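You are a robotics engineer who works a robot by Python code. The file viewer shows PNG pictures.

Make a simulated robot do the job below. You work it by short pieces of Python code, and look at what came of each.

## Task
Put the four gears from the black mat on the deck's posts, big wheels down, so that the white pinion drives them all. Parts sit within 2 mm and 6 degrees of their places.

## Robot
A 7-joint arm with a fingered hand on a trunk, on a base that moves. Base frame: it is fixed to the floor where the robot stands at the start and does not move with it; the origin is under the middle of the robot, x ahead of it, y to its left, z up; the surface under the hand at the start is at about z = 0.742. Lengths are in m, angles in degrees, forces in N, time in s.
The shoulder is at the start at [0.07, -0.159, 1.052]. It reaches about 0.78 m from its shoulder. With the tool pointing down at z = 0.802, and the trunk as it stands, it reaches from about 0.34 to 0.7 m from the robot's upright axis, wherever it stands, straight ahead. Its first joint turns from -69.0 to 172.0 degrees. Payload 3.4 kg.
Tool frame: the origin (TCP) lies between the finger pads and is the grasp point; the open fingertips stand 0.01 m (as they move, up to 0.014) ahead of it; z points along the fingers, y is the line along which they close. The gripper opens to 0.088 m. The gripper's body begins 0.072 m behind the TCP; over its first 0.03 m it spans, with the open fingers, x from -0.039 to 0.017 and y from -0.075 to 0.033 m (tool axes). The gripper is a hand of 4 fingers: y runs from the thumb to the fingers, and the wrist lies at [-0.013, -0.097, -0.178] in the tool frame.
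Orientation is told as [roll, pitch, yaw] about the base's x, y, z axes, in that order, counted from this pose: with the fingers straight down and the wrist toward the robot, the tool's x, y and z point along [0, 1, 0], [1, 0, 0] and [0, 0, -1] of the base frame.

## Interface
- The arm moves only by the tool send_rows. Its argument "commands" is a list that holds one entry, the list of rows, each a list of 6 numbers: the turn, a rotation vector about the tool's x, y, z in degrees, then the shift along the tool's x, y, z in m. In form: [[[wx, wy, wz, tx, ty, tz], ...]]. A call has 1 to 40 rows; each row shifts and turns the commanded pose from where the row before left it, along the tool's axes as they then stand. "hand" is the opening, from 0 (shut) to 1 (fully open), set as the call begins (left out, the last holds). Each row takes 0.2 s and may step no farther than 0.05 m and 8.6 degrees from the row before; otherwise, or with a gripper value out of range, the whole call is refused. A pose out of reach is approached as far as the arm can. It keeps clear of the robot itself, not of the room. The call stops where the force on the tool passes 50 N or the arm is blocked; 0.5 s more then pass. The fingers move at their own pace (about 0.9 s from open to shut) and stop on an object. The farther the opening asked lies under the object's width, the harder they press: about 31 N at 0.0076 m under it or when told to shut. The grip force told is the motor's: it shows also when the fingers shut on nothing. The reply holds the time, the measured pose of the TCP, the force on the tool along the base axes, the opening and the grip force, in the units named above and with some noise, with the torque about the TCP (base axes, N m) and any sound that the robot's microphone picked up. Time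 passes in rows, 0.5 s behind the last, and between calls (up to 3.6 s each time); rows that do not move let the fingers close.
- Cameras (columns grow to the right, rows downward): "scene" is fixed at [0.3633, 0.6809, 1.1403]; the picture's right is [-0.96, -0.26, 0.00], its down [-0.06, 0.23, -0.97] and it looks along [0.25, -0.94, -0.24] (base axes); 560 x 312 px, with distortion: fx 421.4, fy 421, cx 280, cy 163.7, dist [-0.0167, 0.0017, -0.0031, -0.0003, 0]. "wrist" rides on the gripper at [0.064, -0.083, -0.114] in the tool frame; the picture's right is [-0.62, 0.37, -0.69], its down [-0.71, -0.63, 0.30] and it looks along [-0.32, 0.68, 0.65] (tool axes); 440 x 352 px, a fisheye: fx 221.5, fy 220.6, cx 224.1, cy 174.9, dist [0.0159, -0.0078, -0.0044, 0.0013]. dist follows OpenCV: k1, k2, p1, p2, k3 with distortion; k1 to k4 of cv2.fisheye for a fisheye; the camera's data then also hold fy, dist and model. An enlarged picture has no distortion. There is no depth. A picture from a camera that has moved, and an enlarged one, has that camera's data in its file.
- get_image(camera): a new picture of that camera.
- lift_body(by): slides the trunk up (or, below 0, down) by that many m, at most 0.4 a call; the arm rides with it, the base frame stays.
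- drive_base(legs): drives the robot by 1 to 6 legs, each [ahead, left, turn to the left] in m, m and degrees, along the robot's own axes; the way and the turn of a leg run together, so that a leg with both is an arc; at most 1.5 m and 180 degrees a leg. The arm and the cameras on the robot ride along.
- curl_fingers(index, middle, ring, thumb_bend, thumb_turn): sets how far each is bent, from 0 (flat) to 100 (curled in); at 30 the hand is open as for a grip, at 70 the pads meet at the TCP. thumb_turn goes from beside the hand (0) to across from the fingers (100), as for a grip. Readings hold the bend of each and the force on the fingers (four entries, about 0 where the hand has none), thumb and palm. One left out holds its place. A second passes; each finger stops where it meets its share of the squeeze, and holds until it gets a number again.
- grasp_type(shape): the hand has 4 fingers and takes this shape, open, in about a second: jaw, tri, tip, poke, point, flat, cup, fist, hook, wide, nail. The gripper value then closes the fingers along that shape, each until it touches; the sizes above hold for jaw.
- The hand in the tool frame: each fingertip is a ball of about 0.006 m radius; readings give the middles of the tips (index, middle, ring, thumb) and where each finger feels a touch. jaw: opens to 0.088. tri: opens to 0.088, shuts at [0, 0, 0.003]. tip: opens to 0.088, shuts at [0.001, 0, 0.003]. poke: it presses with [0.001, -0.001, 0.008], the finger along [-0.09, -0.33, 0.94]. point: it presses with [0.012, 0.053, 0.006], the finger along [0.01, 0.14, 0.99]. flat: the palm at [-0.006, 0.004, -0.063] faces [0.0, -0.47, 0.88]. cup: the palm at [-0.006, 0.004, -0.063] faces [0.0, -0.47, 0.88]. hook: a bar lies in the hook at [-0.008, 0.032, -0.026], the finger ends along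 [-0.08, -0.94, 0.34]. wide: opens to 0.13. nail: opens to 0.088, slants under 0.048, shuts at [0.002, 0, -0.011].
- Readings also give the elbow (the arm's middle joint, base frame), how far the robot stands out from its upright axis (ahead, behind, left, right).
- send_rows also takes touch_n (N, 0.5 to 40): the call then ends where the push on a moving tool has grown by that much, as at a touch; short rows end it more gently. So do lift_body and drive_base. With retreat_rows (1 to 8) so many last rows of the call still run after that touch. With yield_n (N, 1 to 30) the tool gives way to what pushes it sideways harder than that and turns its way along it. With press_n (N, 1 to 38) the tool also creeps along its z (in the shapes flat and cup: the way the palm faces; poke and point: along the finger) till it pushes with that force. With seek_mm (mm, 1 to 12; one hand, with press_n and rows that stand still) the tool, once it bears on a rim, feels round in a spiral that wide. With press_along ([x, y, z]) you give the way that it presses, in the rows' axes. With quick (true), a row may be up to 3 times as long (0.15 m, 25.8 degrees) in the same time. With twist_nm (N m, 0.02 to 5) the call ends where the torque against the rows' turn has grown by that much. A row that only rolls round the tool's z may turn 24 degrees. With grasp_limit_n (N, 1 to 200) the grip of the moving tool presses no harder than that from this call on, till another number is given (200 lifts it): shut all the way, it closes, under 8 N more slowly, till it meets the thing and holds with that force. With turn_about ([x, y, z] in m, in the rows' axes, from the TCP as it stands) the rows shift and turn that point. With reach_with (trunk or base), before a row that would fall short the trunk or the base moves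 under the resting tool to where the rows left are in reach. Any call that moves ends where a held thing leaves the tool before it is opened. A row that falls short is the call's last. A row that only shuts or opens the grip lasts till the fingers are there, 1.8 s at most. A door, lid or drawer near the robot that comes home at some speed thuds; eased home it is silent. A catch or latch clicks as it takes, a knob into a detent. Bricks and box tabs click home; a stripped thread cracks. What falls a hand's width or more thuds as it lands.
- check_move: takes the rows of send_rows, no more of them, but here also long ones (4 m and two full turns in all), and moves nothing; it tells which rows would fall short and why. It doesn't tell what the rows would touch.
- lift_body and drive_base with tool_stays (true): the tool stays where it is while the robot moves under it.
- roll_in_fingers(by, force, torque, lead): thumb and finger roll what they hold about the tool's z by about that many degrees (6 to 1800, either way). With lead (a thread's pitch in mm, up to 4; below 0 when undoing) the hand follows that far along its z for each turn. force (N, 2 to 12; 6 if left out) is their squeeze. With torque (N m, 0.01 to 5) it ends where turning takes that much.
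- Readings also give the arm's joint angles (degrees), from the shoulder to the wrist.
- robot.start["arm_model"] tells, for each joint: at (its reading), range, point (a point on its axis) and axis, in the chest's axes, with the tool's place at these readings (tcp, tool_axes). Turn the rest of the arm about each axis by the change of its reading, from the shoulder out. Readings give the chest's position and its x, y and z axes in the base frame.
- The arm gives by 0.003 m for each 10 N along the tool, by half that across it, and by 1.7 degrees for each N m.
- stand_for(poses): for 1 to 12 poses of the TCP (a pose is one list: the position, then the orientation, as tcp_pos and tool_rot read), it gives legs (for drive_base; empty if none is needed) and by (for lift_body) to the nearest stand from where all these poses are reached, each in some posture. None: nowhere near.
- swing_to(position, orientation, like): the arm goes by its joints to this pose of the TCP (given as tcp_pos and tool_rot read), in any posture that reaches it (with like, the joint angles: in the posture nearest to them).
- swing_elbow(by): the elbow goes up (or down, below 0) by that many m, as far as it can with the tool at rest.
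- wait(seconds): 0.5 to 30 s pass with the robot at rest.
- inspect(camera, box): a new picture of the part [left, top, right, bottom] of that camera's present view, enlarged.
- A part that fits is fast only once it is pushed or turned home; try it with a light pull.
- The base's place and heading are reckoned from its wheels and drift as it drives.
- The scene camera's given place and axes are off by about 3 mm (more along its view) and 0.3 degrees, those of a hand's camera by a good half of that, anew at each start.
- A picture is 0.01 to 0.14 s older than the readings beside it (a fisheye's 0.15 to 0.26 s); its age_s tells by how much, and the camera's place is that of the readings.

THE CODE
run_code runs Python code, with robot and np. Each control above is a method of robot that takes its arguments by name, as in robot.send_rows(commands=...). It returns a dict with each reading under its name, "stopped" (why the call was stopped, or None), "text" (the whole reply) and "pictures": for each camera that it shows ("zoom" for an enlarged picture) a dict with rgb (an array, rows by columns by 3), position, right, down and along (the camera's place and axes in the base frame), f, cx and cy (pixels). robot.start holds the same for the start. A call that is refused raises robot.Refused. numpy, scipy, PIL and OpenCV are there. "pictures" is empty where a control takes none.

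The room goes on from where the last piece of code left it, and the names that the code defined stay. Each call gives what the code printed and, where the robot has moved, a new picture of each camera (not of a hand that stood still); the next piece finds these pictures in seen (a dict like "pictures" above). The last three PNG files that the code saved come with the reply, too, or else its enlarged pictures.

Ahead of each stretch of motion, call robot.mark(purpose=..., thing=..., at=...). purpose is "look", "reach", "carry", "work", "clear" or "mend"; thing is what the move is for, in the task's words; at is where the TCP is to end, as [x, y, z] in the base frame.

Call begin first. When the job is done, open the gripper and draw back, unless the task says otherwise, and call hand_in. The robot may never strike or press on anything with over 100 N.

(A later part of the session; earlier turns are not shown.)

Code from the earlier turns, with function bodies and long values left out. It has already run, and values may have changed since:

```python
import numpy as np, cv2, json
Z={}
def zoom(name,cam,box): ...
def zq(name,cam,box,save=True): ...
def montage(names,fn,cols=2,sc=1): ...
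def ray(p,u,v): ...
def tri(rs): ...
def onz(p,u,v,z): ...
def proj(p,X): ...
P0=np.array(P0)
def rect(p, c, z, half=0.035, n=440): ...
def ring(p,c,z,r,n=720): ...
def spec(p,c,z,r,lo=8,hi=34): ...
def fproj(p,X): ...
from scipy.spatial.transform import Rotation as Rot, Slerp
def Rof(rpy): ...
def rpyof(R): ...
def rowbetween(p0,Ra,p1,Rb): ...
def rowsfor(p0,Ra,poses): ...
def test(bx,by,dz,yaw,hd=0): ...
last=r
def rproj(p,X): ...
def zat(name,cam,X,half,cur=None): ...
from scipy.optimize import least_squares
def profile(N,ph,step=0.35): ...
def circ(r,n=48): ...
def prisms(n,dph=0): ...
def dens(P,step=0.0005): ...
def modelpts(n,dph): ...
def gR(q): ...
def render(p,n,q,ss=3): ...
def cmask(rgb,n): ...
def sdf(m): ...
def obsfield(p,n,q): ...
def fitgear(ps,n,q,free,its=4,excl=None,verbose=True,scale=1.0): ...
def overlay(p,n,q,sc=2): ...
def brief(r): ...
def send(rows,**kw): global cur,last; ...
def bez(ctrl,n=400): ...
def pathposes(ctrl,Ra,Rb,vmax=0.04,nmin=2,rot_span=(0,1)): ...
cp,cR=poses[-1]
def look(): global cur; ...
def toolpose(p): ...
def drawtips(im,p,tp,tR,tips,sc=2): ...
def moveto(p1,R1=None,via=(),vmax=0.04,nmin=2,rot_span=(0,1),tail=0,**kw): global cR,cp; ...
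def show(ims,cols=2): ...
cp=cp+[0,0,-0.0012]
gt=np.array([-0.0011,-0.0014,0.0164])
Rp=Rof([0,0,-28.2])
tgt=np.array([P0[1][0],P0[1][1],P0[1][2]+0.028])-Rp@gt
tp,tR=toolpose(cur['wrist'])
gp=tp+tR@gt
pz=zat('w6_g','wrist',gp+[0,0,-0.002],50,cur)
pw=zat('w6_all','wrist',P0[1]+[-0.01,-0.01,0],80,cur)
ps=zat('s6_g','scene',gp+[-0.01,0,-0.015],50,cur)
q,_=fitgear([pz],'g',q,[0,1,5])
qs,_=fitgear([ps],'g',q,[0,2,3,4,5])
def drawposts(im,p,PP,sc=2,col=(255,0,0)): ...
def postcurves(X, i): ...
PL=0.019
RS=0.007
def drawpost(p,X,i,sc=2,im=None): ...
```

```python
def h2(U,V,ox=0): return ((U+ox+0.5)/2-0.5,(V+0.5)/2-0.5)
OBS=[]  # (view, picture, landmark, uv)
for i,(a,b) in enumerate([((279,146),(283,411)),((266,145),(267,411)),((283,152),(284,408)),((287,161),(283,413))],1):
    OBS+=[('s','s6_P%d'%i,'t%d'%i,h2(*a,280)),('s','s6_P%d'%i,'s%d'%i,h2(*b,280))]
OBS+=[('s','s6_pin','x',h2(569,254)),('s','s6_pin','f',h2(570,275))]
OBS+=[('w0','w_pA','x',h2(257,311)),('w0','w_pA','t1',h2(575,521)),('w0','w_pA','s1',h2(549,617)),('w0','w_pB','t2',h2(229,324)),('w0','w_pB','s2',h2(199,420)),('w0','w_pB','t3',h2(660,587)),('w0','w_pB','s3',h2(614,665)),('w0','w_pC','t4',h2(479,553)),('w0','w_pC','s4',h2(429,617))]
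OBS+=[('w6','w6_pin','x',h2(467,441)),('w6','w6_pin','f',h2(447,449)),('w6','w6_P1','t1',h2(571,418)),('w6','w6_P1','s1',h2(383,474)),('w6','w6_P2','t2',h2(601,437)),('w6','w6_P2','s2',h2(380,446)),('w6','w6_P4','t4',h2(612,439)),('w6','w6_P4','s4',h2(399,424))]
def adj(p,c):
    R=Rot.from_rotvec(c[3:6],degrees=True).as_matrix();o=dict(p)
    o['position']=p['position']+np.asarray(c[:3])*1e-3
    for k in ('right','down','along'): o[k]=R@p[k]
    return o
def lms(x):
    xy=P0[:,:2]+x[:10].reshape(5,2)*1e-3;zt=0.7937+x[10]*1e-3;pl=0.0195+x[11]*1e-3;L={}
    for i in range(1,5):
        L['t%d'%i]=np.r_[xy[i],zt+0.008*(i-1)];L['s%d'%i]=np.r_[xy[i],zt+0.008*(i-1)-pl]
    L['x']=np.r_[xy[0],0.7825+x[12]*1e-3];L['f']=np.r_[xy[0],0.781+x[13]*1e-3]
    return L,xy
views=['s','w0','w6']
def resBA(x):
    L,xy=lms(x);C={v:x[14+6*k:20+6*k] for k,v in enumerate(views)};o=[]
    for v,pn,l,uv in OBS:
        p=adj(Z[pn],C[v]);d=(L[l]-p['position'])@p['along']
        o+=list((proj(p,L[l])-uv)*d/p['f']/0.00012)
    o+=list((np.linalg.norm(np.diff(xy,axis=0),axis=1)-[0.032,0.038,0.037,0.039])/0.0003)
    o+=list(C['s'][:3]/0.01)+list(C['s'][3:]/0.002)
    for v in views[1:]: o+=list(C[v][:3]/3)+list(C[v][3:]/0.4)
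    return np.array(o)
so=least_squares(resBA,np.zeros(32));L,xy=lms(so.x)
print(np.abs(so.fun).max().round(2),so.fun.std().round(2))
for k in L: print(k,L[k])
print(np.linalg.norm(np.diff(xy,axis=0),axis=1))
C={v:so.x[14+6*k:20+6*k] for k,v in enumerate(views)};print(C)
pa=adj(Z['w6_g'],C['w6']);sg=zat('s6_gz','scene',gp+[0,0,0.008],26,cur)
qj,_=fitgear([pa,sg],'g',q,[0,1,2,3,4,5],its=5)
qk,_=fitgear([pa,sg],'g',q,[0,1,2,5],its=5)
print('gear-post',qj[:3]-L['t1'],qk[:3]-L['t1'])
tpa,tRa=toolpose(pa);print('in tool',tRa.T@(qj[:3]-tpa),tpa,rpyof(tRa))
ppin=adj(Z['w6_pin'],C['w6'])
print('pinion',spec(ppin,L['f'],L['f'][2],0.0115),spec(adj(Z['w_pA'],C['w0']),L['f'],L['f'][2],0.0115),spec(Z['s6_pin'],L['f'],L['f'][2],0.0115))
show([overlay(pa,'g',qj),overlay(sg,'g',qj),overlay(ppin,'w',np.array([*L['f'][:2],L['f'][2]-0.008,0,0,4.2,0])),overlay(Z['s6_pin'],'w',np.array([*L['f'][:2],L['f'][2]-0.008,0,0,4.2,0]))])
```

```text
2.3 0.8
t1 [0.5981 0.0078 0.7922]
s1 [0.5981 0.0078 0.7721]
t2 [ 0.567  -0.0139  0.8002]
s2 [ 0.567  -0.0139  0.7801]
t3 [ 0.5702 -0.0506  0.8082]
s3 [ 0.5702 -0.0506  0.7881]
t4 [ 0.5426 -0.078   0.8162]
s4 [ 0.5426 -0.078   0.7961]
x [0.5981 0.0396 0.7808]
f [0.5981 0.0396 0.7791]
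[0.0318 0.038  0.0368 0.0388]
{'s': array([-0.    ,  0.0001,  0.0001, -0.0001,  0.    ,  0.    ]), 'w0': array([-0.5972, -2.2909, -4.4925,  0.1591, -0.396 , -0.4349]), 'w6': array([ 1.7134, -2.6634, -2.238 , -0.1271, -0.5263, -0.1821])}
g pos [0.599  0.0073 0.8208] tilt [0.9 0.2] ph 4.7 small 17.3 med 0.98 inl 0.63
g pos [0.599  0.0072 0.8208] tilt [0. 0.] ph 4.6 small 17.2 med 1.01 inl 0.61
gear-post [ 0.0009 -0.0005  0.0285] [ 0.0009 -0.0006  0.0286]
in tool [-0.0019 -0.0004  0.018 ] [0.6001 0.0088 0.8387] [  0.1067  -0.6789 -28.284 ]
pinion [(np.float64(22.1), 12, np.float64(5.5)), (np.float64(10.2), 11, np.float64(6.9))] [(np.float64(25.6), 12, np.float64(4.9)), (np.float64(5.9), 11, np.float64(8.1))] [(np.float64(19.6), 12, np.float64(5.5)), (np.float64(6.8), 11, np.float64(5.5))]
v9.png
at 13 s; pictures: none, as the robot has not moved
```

View /workdir/runs/start0/v9.png

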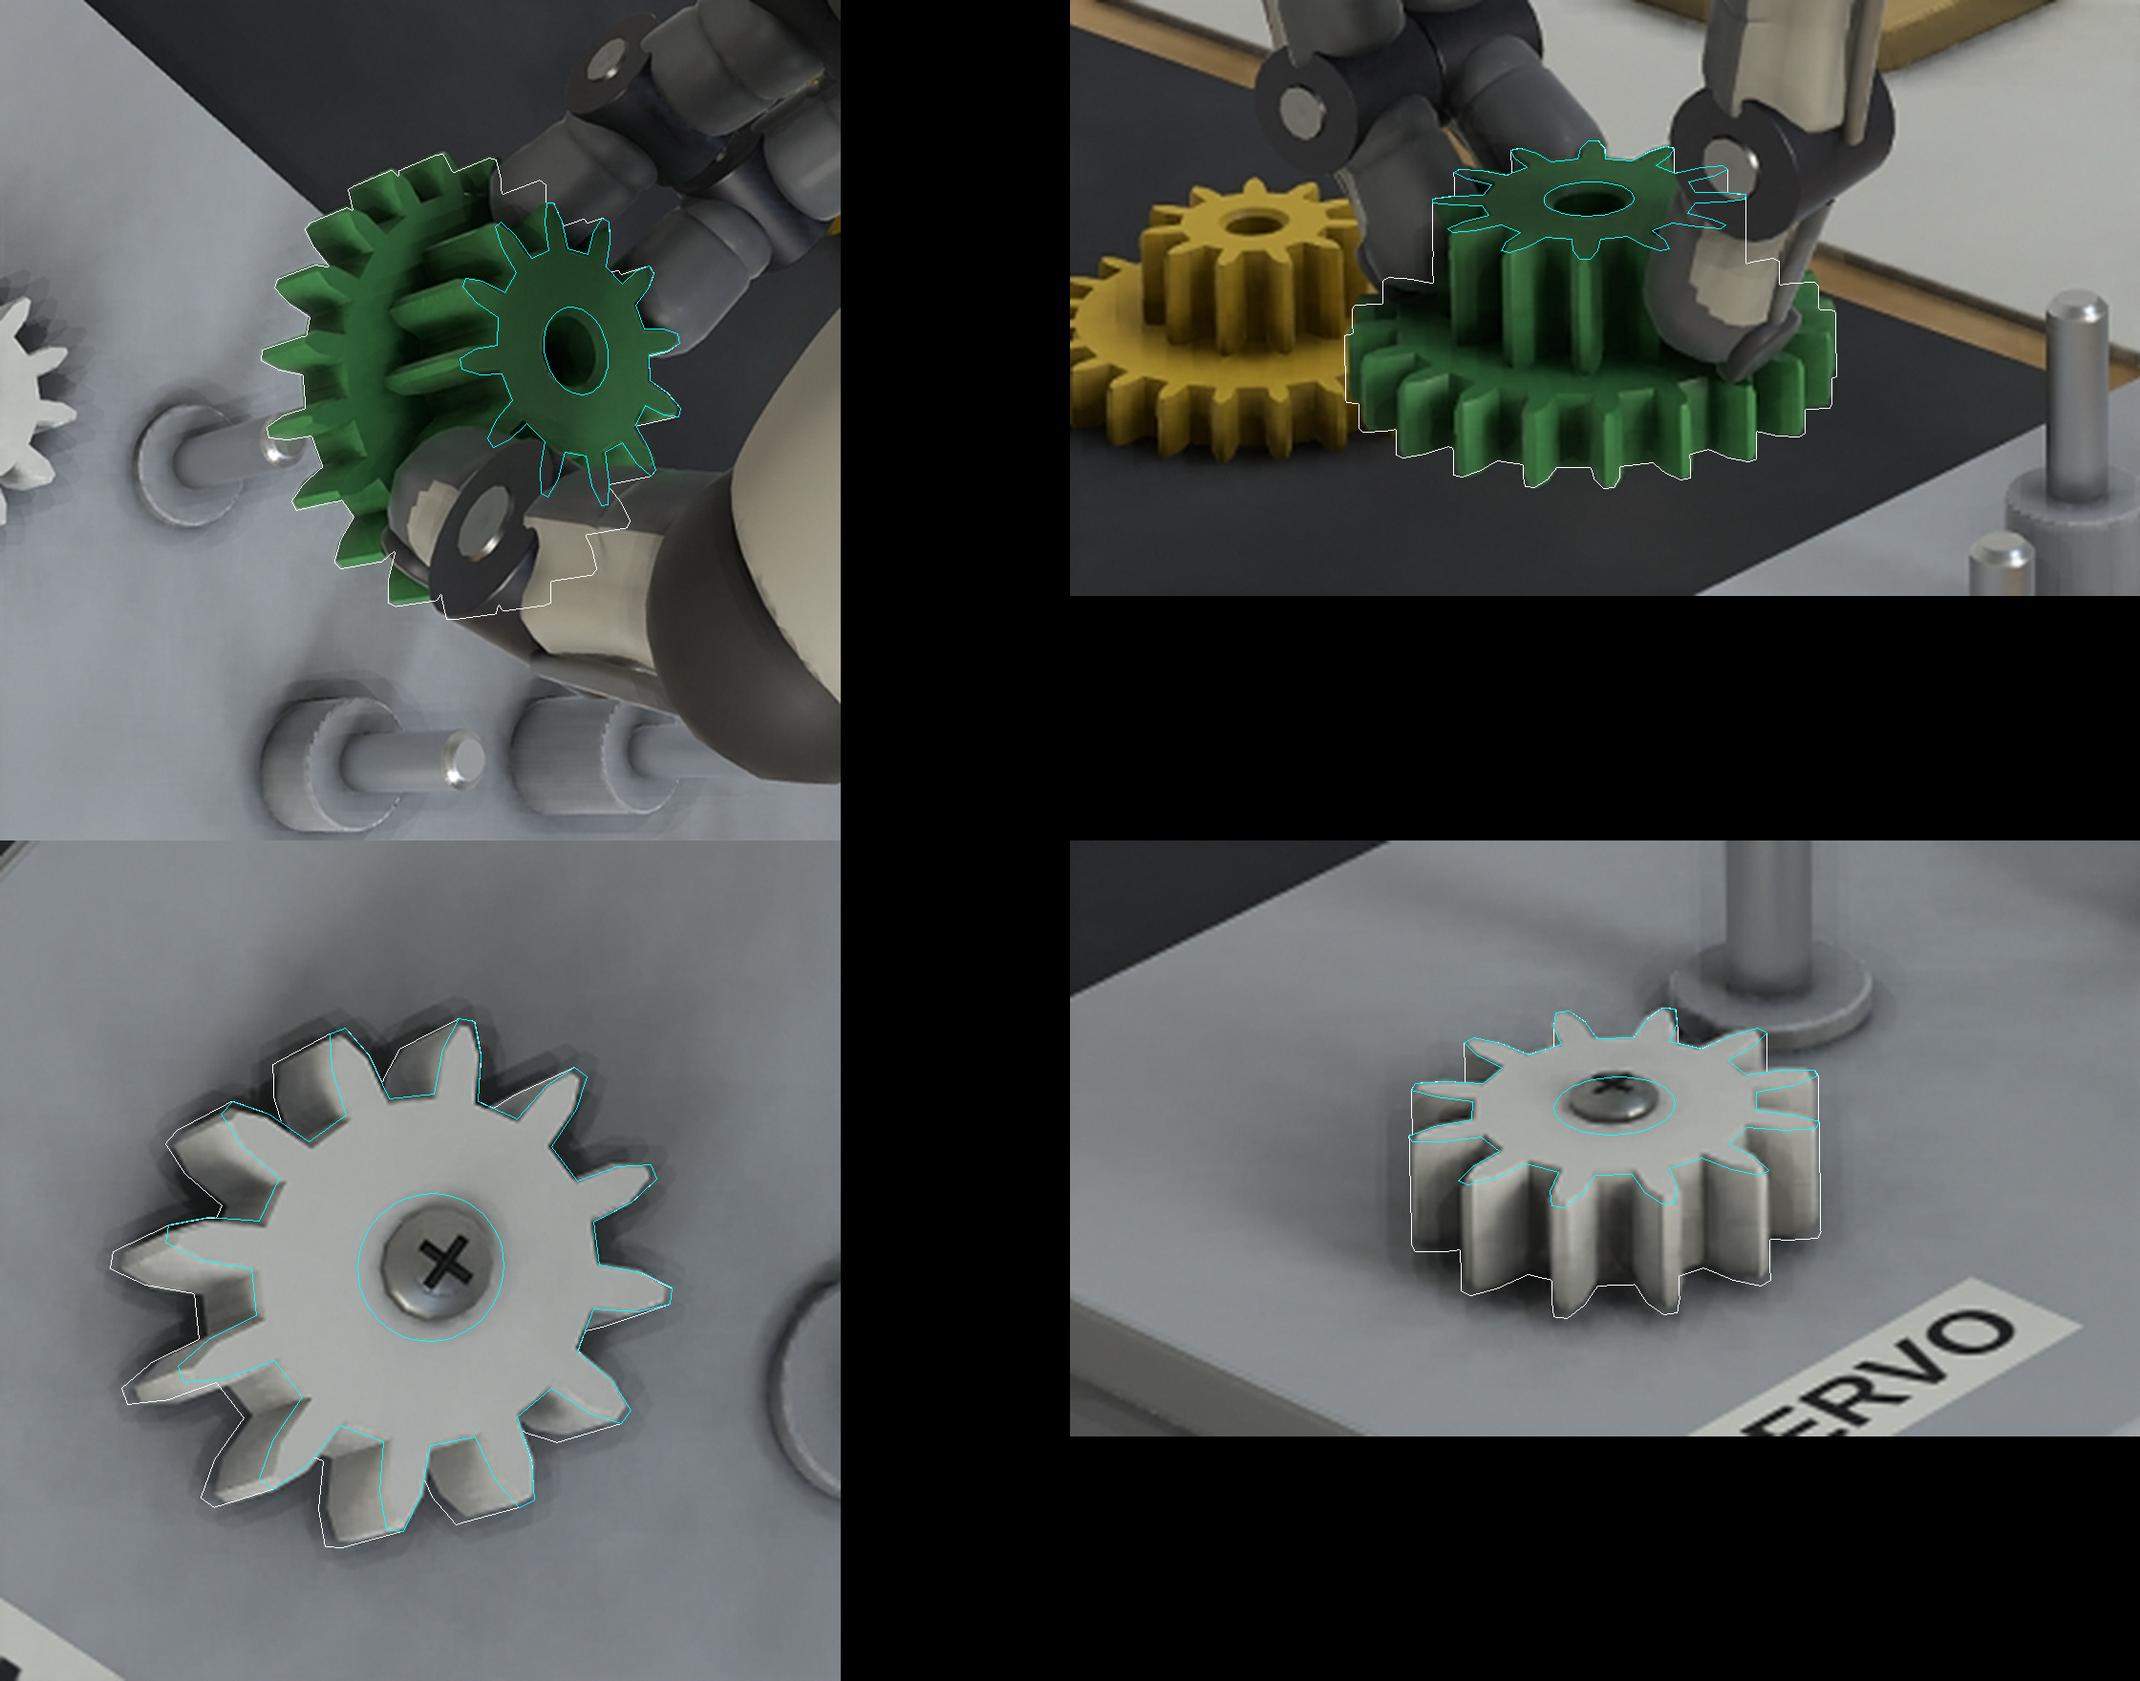

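```python
ZD=L['s1'][2]-0.002
ref=adj(zat('w6_ref','wrist',[0.562,0.02,ZD],62,cur),C['w6'])
ref2=adj(zat('w6_ref2','wrist',[0.535,-0.02,ZD],40,cur),C['w6'])
C6=C['w6'].copy()
r=moveto(cp+[-0.0009,0.0005,-0.0262],Rof([0,0,-26.8]),nmin=4)
im=rect(ref,[0.565,0.015],ZD,0.06,600);im2=rect(ref2,[0.565,0.015],ZD,0.06,600);im3=rect(Z['s_deck'],[0.565,0.015],ZD,0.06,600)
show([im,im2,im3],cols=3)
```

```text
t 13.8 stop None tcp [0.5962, 0.0127, 0.8126] [-0.2, 0.0, -27.0] F [0.0, 0.1, 0.1] T [-0.01, -0.01, 0.02] open 0.0221 grip 11.2
  tips [[0.0082, 0.0131, 0.0022], [-0.0089, 0.0137, 0.0023], [-0.0209, -0.0045, -0.0554], [0.0002, -0.0171, 0.0024]] ff [8.0, 3.7, 0.0, 0.0, 9.9, 0.0] q [137.8, -10.6, 34.9, 115.5, -91.8, -46.1, 138.8]
   ['touch: [[0.0061, 0.0115, 0.0023], [-0.0047, 0.0114, 0.0016], -, [0.0009, -0.0143, 0.0022]]', "joints allow a turn about the tool's z of: [100.0, -200.0]"]
  cmd [0.5972 0.0118 0.8116] [  0.    0.  -26.8] rows 4
v10.png
at 14 s; pictures: scene, wrist, v10.png
```

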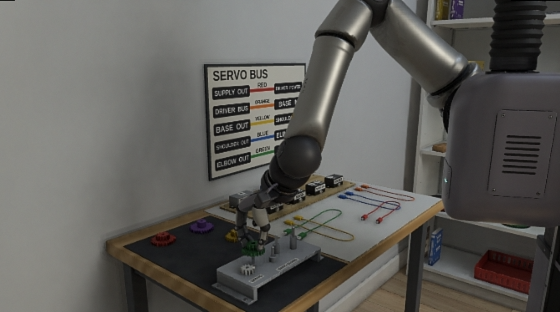

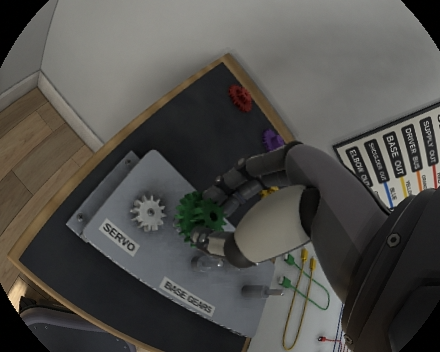

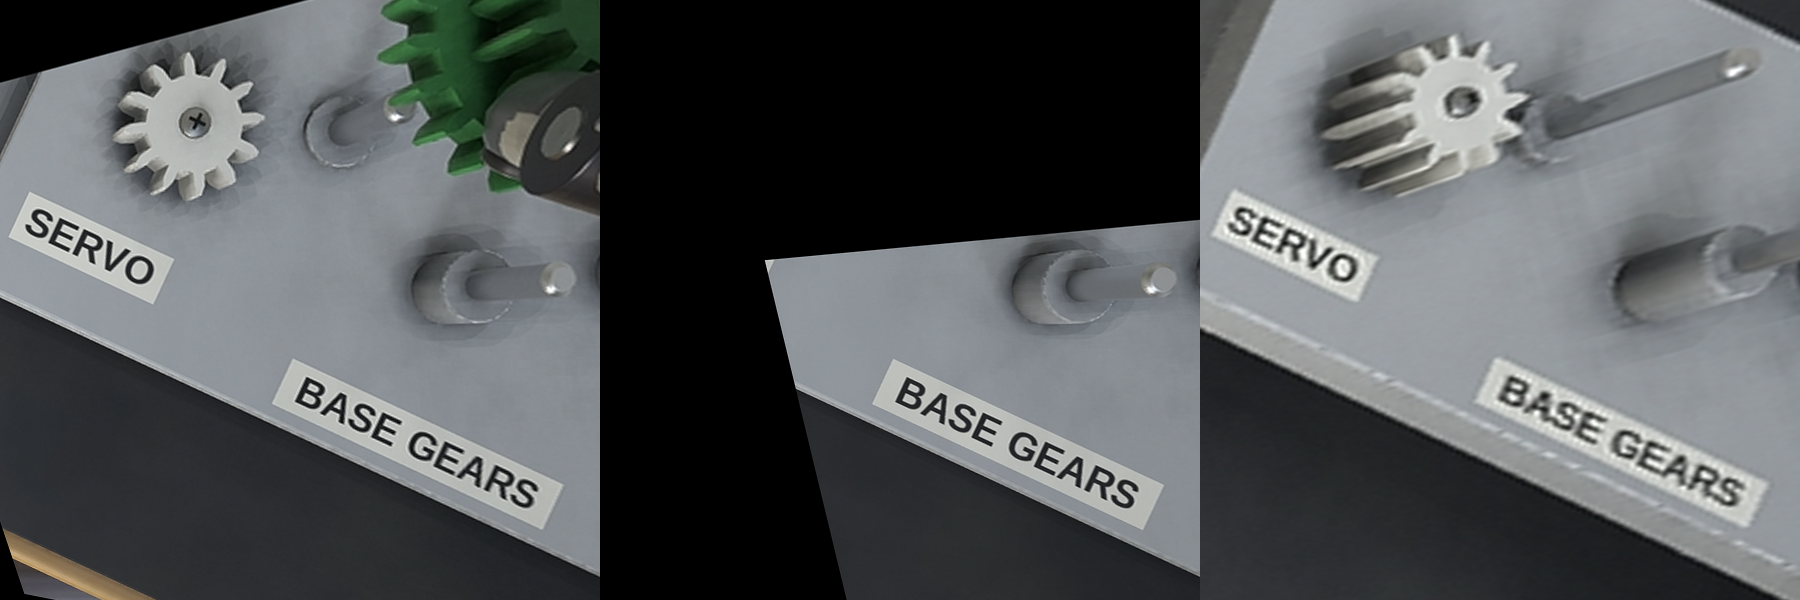

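```python
ZL=ZD+0.0005
def px2w(u,v): return np.array([0.565+0.06-v*0.12/599,0.015+0.06-u*0.12/599])
PATCH=[]
for (u,v) in ((55,230),(130,265),(325,402),(420,443),(505,485)):
    c=onz(ref,*proj(ref,[*px2w(u,v),ZD]),ZL);PATCH.append((c,0.008))
PATCH.append((L['f']+[0,0,0.001],0.0035))
def gray(im): return cv2.cvtColor(im,cv2.COLOR_RGB2GRAY).astype(np.float32)
TEMPL=[gray(rect(ref,c,c[2],h,int(round(2*h/0.0001))+1)) for c,h in PATCH]
PATCH[-1]=(L['x'].copy(),0.0035);TEMPL[-1]=gray(rect(adj(Z['w6_pin'],C6),L['x'],L['x'][2],0.0035,71))
def locate(c0=None,extra=(),verbose=True):
    c=np.array(C6 if c0 is None else c0,float);pics=[]
    for k,(X,h) in enumerate(PATCH): pics.append(zat('tmp','wrist',X,30,cur))
    for it in range(2):
        ob=[]
        for (X,h),T,p in zip(PATCH,TEMPL,pics):
            pa=adj(p,c);m=0.005 if it==0 else 0.002
            I=gray(rect(pa,X,X[2],h+m,int(round(2*(h+m)/0.0001))+1))
            Rm=cv2.matchTemplate(I,T,cv2.TM_CCOEFF_NORMED);_,mx,_,(j,i)=cv2.minMaxLoc(Rm)
            if mx<0.7 or min(i,j)<1 or max(i,j)>Rm.shape[0]-2: continue
            dj=0.5*(Rm[i,j-1]-Rm[i,j+1])/(Rm[i,j-1]-2*Rm[i,j]+Rm[i,j+1]);di=0.5*(Rm[i-1,j]-Rm[i+1,j])/(Rm[i-1,j]-2*Rm[i,j]+Rm[i+1,j])
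            n0=m/0.0001;Y=X+np.array([-(i+di-n0),-(j+dj-n0),0])*0.0001
            ob.append((p,X,proj(pa,Y),mx))
        ob+=[(p,X,np.array(uv),1) for p,X,uv in extra]
        def res(x):
            o=[]
            for p,X,uv,_ in ob:
                pa=adj(p,x);o+=list((proj(pa,X)-uv)*((X-pa['position'])@pa['along'])/pa['f']/0.00007)
            return np.r_[o,(x[:3]-C6[:3])/2,(x[3:]-C6[3:])/0.15]
        so=least_squares(res,c);c=so.x
    if verbose: print('cam corr',c.round(2),'n',len(ob),'rms',so.fun.std().round(2),[round(o[3],2) for o in ob])
    return c
def measure(n,i,qinit,half=52,sh=34):
    look();c=locate()
    tp,tR=toolpose(adj(cur['wrist'],c))
    pz=adj(zat('tmp','wrist',np.array(qinit[:3])+[0,0,0.006],half,cur),c);ps=zat('tmp','scene',np.array(qinit[:3])+[0,0,0.003],sh,cur)
    qj,_=fitgear([pz,ps],n,qinit,[0,1,2,3,4,5],its=5)
    print('gear - post top (mm)',((qj[:3]-L['t%d'%i])*1e3).round(2),' above seat',((qj[2]-L['s%d'%i][2])*1e3).round(2),' in tool',tR.T@(qj[:3]-tp),'tool',tp,rpyof(tR).round(2))
    PP=[L['t%d'%k] for k in range(1,5)]+[L['s%d'%k] for k in range(1,5)]+[L['x']]
    show([drawposts(overlay(pz,n,qj),pz,PP),drawposts(overlay(ps,n,qj),ps,PP)])
    return qj
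q=qj.copy();q[:3]=L['t1']+[0,0,0.0023];q[5]=6.1
q=measure('g',1,q)
```

```text
cam corr [-0.17 -3.17 -0.8  -0.17 -0.55 -0.18] n 6 rms 0.5 [0.99, 0.98, 0.98, 0.98, 0.98, 0.98]
g pos [0.5978 0.0066 0.7946] tilt [ 0.8 -0.3] ph 6.2 small 18.8 med 0.83 inl 0.69
gear - post top (mm) [-0.32 -1.23  2.37]  above seat 22.47  in tool [-0.0021  0.0002  0.0187] tool [0.5984 0.0087 0.8133] [  0.04  -0.64 -27.13]
v11.png
at 14 s; pictures: none, as the robot has not moved
```

View /workdir/runs/start0/v11.png

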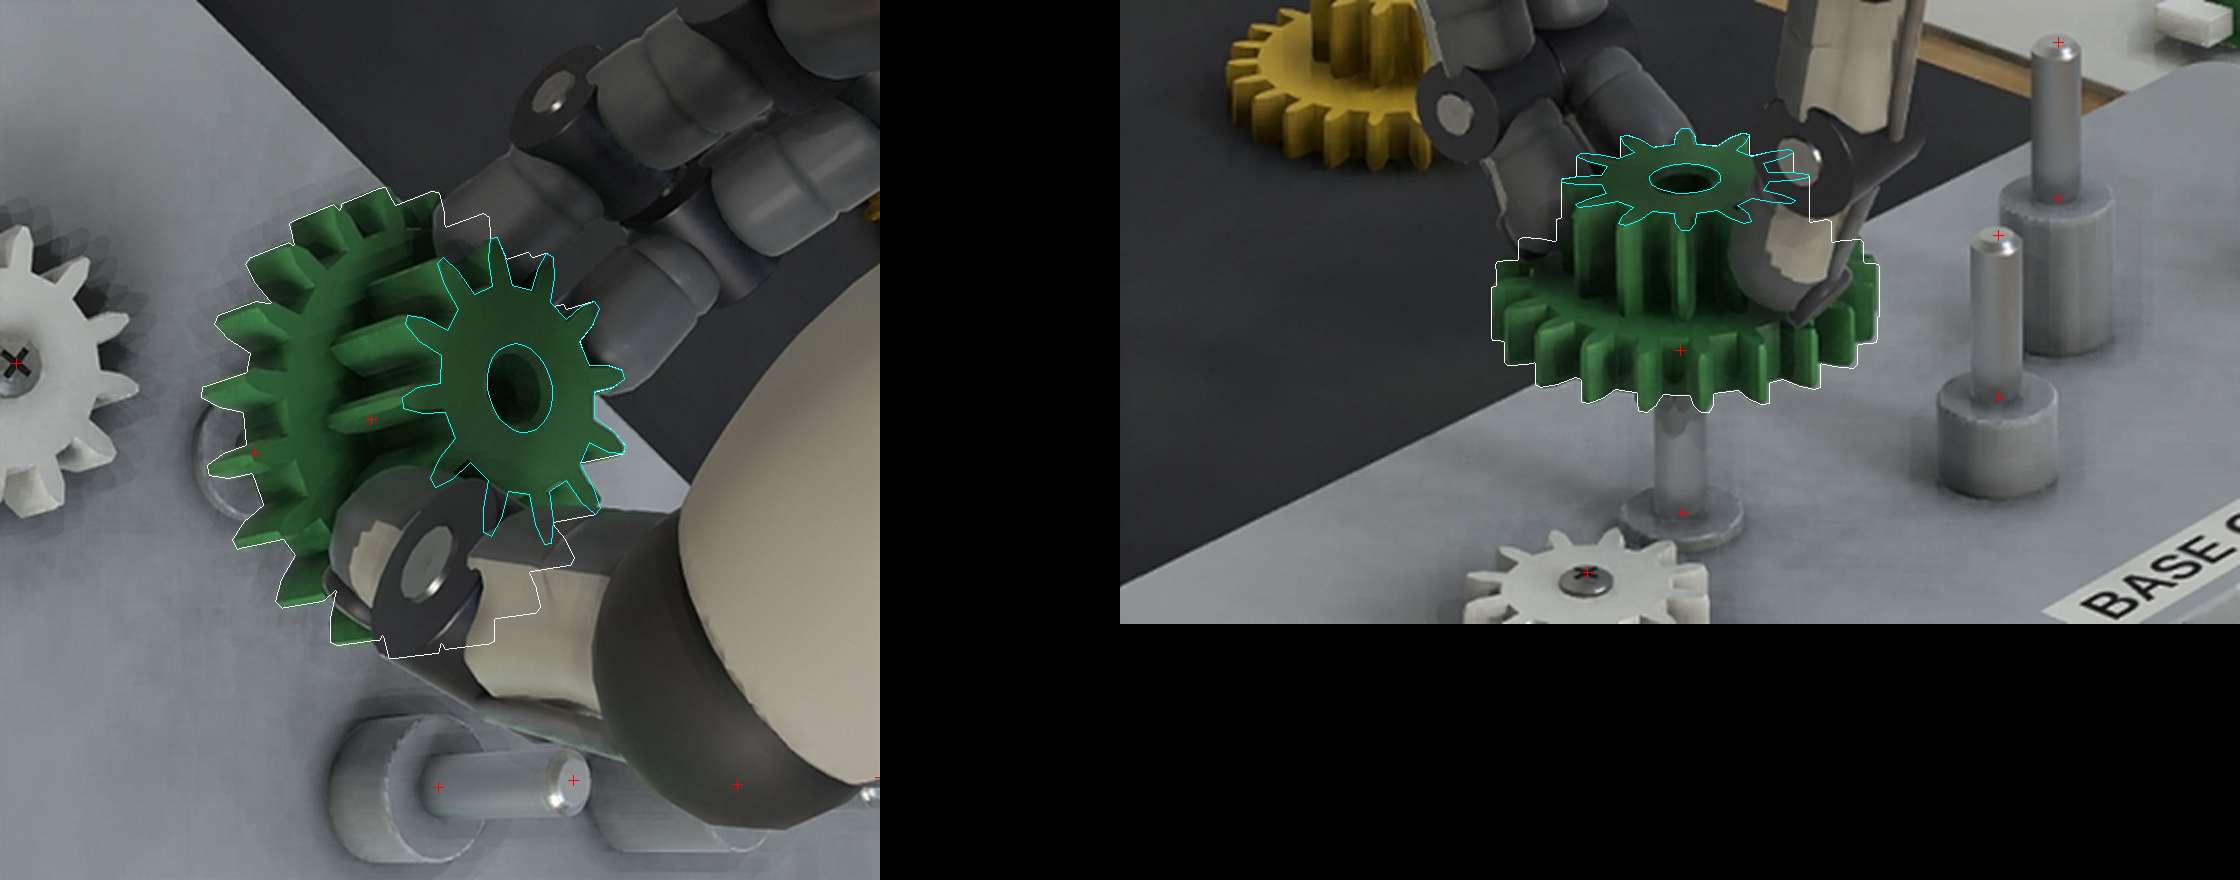

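```python
def insert(dxy,steps,dyaw=0,touch=5):
    global cp,cR
    p=cp.copy();poses=[];R=Rot.from_euler('z',dyaw,degrees=True).as_matrix()@cR
    for k,d in enumerate(steps):
        p=p+np.array([dxy[0] if k==0 else 0,dxy[1] if k==0 else 0,-d])*1e-3;poses.append((p.copy(),R))
    z0=last['tcp_pos'][2]
    r=send(rowsfor(cp,cR,poses),touch_n=touch)
    print('went down (mm)',round((z0-r['tcp_pos'][2])*1e3,1),'of',sum(steps))
    cR=R
    cp=poses[-1][0] if r['stopped'] is None else np.r_[poses[-1][0][:2],cp[2]-(z0-r['tcp_pos'][2])]
    return r
robot.mark(purpose='carry',thing='green gear',at=[0.5975,0.0126,0.789])
r=insert([0.3,0.8],[0.5,1.5,1.5,2,3,3,3,2,2,2,1.5,1,1])
q[:3]=L['s1']+[0,0,max(0,0.0225-(0.8126-r['tcp_pos'][2]))]
q=measure('g',1,q)
```

```text
t 15.6 stop stopped in row 6: the force on the tool changed by as much as was asked; the commanded pose now lies on the row's line, as far along as the tool got tcp [0.5966, 0.0118, 0.8076] [-0.2, -0.1, -27.0] F [2.1, -1.9, -0.2] T [-0.05, 0.0, -0.04] open 0.0182 grip 15.4
  tips [[0.0082, 0.0131, 0.0022], [-0.0089, 0.0137, 0.0023], [-0.0209, -0.0045, -0.0554], [0.0001, -0.0167, 0.0022]] ff [12.8, 7.8, 0.0, 0.0, 15.6, 0.1] q [137.2, -11.3, 34.5, 115.0, -92.2, -45.8, 139.5]
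   ['touch: [[0.0071, 0.0117, 0.0041], [-0.0055, 0.0115, 0.0043], -, [-0.0001, -0.0118, 0.0018]]', "joints allow a turn about the tool's z of: [100.0, -200.0]", "stopped in row 6: the force on the tool changed by as much as was asked; the commanded pose now lies on the row's line, as far along as the tool got"]
went down (mm) 5.0 of 24.0
cam corr [-0.02 -1.97 -1.63 -0.1  -0.57 -0.09] n 6 rms 0.48 [0.99, 0.99, 0.98, 0.98, 0.98, 0.97]
g pos [0.598  0.0075 0.7893] tilt [-0.2  1.4] ph 5.5 small 18.1 med 1.1 inl 0.6
gear - post top (mm) [-0.15 -0.24 -2.93]  above seat 17.17  in tool [-0.0019 -0.0005  0.0172] tool [0.5991 0.0091 0.8065] [ -0.    -0.72 -27.16]
v12.png
at 16 s; pictures: scene, wrist
```

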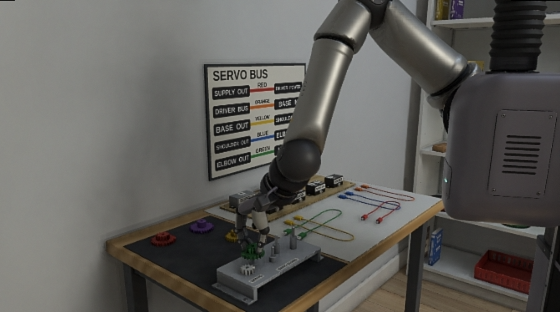

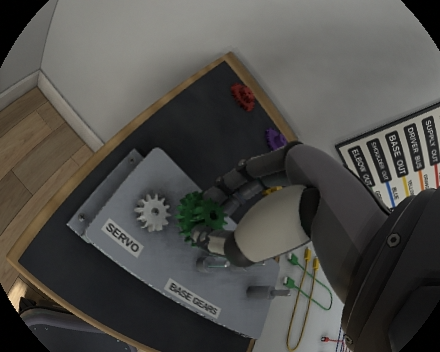

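View /workdir/runs/start0/v12.png

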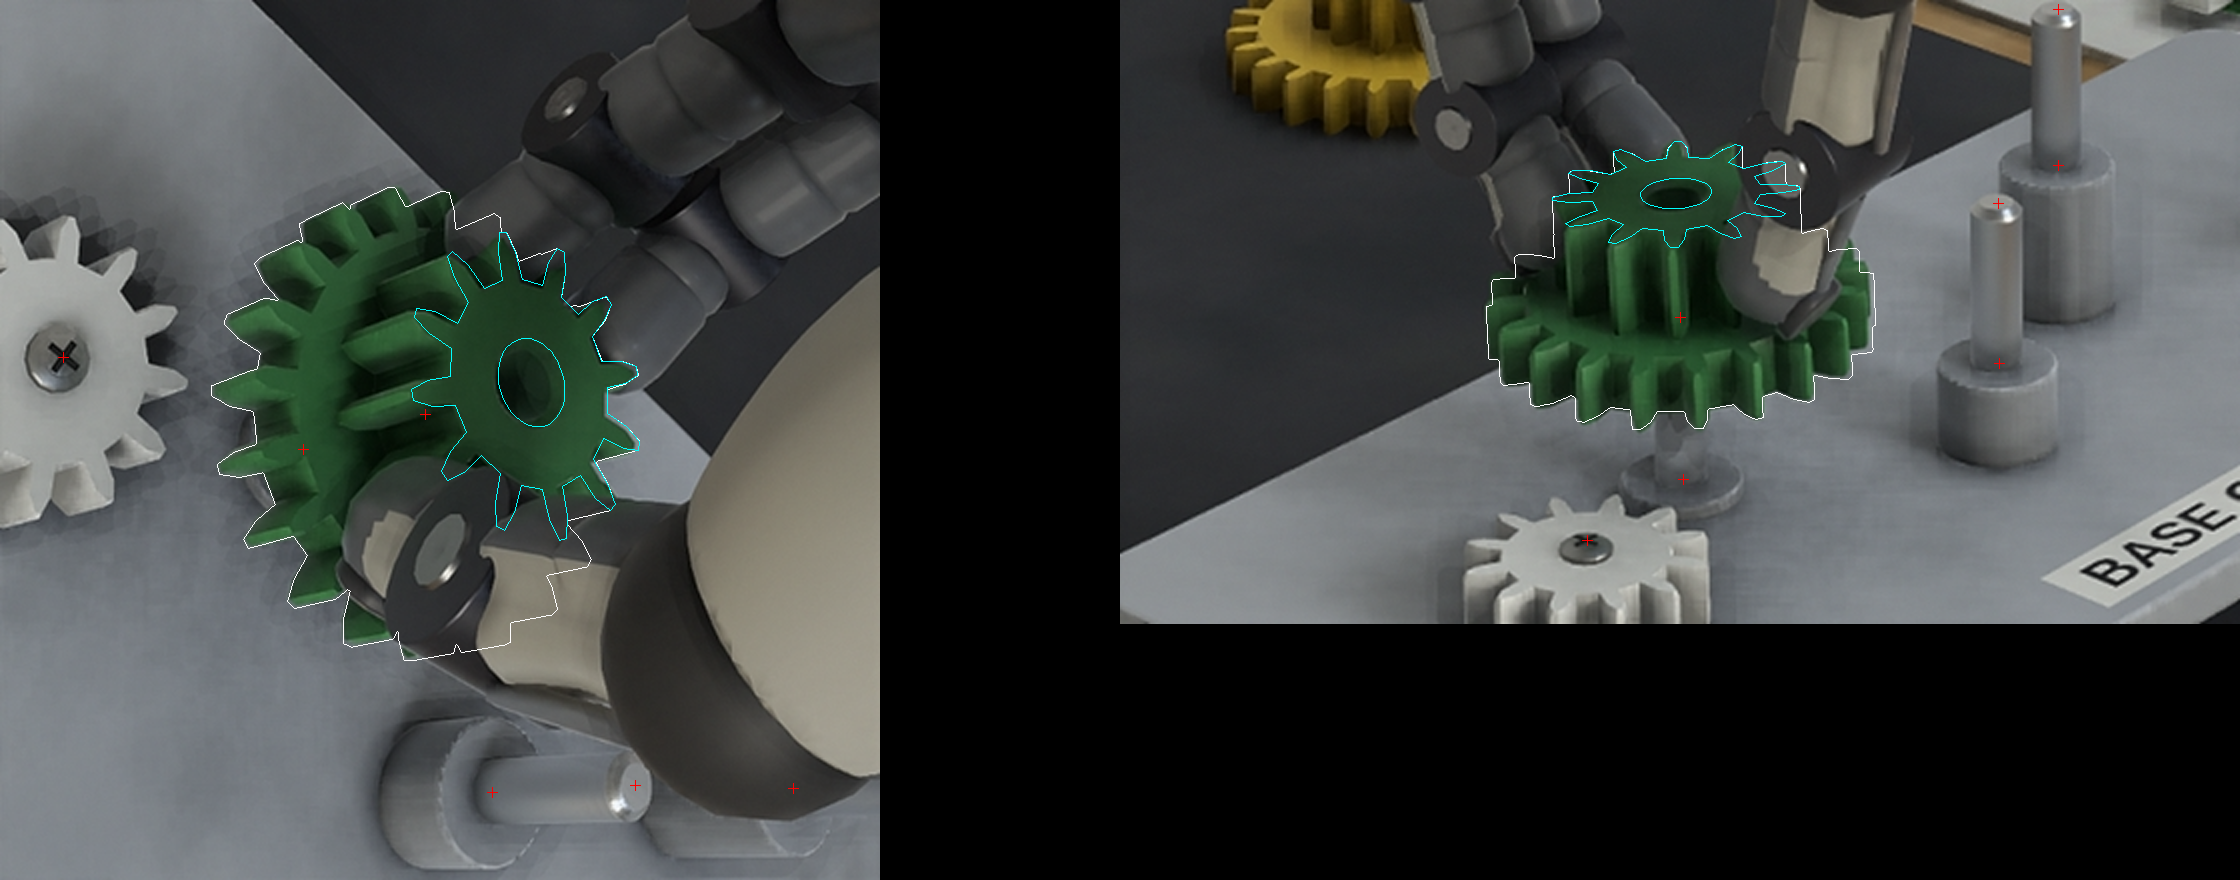

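```python
cp[2]=0.8116-0.0055
r=insert([0.55,-0.55],[0.5,2,2.5,2.5,2.5,2,2,2,1.5,1,1],touch=7)
q[:3]=L['s1']+[0,0,max(0,0.0172-(0.8076-r['tcp_pos'][2]))]
q=measure('g',1,q)
```

```text
t 18.0 stop None tcp [0.5971, 0.0113, 0.791] [-0.1, -0.1, -27.0] F [-0.1, -3.4, 2.5] T [0.0, -0.03, 0.01] open 0.0179 grip 16.8
  tips [[0.0082, 0.0131, 0.0022], [-0.0089, 0.0137, 0.0023], [-0.0209, -0.0045, -0.0554], [0.0001, -0.0167, 0.0022]] ff [15.6, 9.2, 0.1, 0.0, 18.5, 0.0] q [132.4, -10.0, 34.7, 114.1, -97.1, -48.5, 142.2]
   ['touch: [[0.0055, 0.0109, 0.0043], [-0.0046, 0.0117, 0.0038], -, [-0.0001, -0.0141, 0.003]]', "joints allow a turn about the tool's z of: [100.0, -200.0]"]
went down (mm) 16.6 of 19.5
cam corr [ 1.03 -3.49 -2.29 -0.15 -0.55 -0.14] n 6 rms 0.27 [0.99, 0.99, 0.97, 0.97, 0.97, 0.93]
g pos [0.5981 0.0077 0.7723] tilt [1.2 0. ] ph 7.5 small 20.1 med 1.33 inl 0.52
gear - post top (mm) [ -0.05  -0.08 -19.88]  above seat 0.22  in tool [-0.0012 -0.0011  0.0174] tool [0.5994 0.0083 0.7897] [  0.11  -0.71 -27.14]
v13.png
at 18 s; pictures: scene, wrist
```

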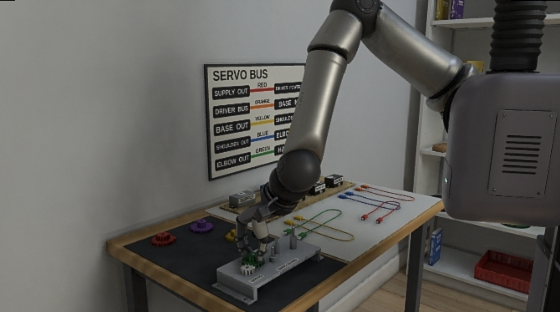

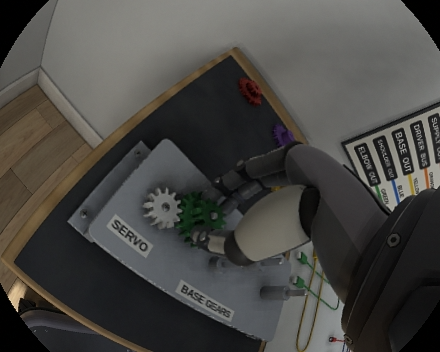

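View /workdir/runs/start0/v13.png

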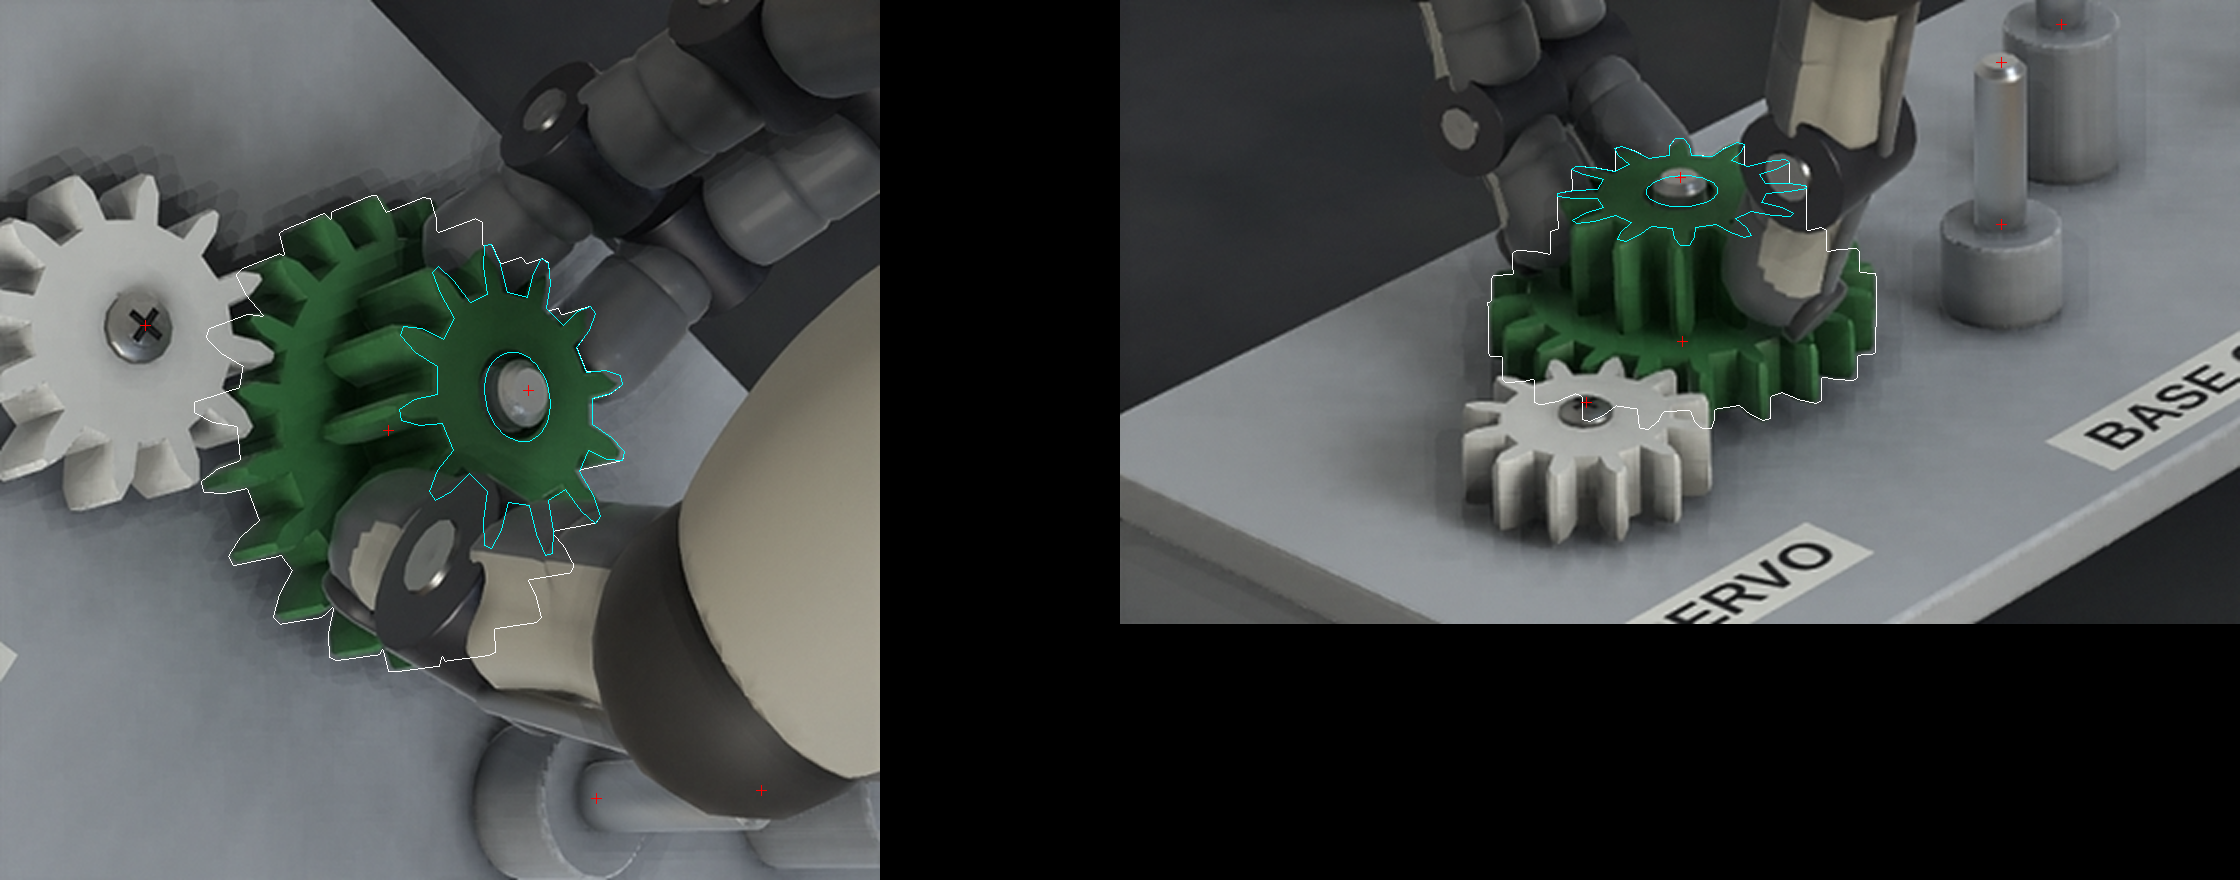

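```python
cp=np.array([0.5981,0.0121,0.789])
def release(hand,rise=0.036,lead=(0.004,-0.002)):
    global cp,cR
    poses=pathposes([cp,cp+[0,0,rise*0.8],cp+[lead[0],lead[1],rise]],cR,cR,0.03,3)
    r=send([[0.]*6]+rowsfor(cp,cR,poses),hand=hand);cp,cR=poses[-1];return r
robot.mark(purpose='clear',thing='green gear',at=[0.602,0.010,0.825])
r=release(0.52)
qg=measure('g',1,q)
```

```text
t 20.6 stop None tcp [0.601, 0.0101, 0.826] [-0.2, -0.1, -27.0] F [-0.2, 0.5, 0.1] T [0.01, 0.01, 0.02] open 0.0459 grip 0.1
  tips [[0.0066, 0.029, 0.0028], [-0.0068, 0.029, 0.003], [-0.0211, -0.0059, -0.047], [-0.0003, -0.0308, 0.0022]] ff [0.1, 0.0, 0.0, 0.0, 0.0, 0.0] q [137.6, -6.8, 36.9, 115.3, -91.7, -49.2, 135.6]
   ["joints allow a turn about the tool's z of: [100.0, -200.0]"]
cam corr [ 2.19 -3.07 -4.22 -0.1  -0.56 -0.21] n 6 rms 0.29 [0.99, 0.99, 0.99, 0.98, 0.98, 0.98]
g pos [0.5982 0.0072 0.7723] tilt [ 0.2 -0.7] ph 5.0 small 17.6 med 0.76 inl 0.7
gear - post top (mm) [  0.04  -0.55 -19.93]  above seat 0.17  in tool [-0.0022 -0.0043  0.0509] tool [0.6025 0.0073 0.8233] [  0.15  -0.58 -27.12]
v14.png
at 21 s; pictures: scene, wrist
```

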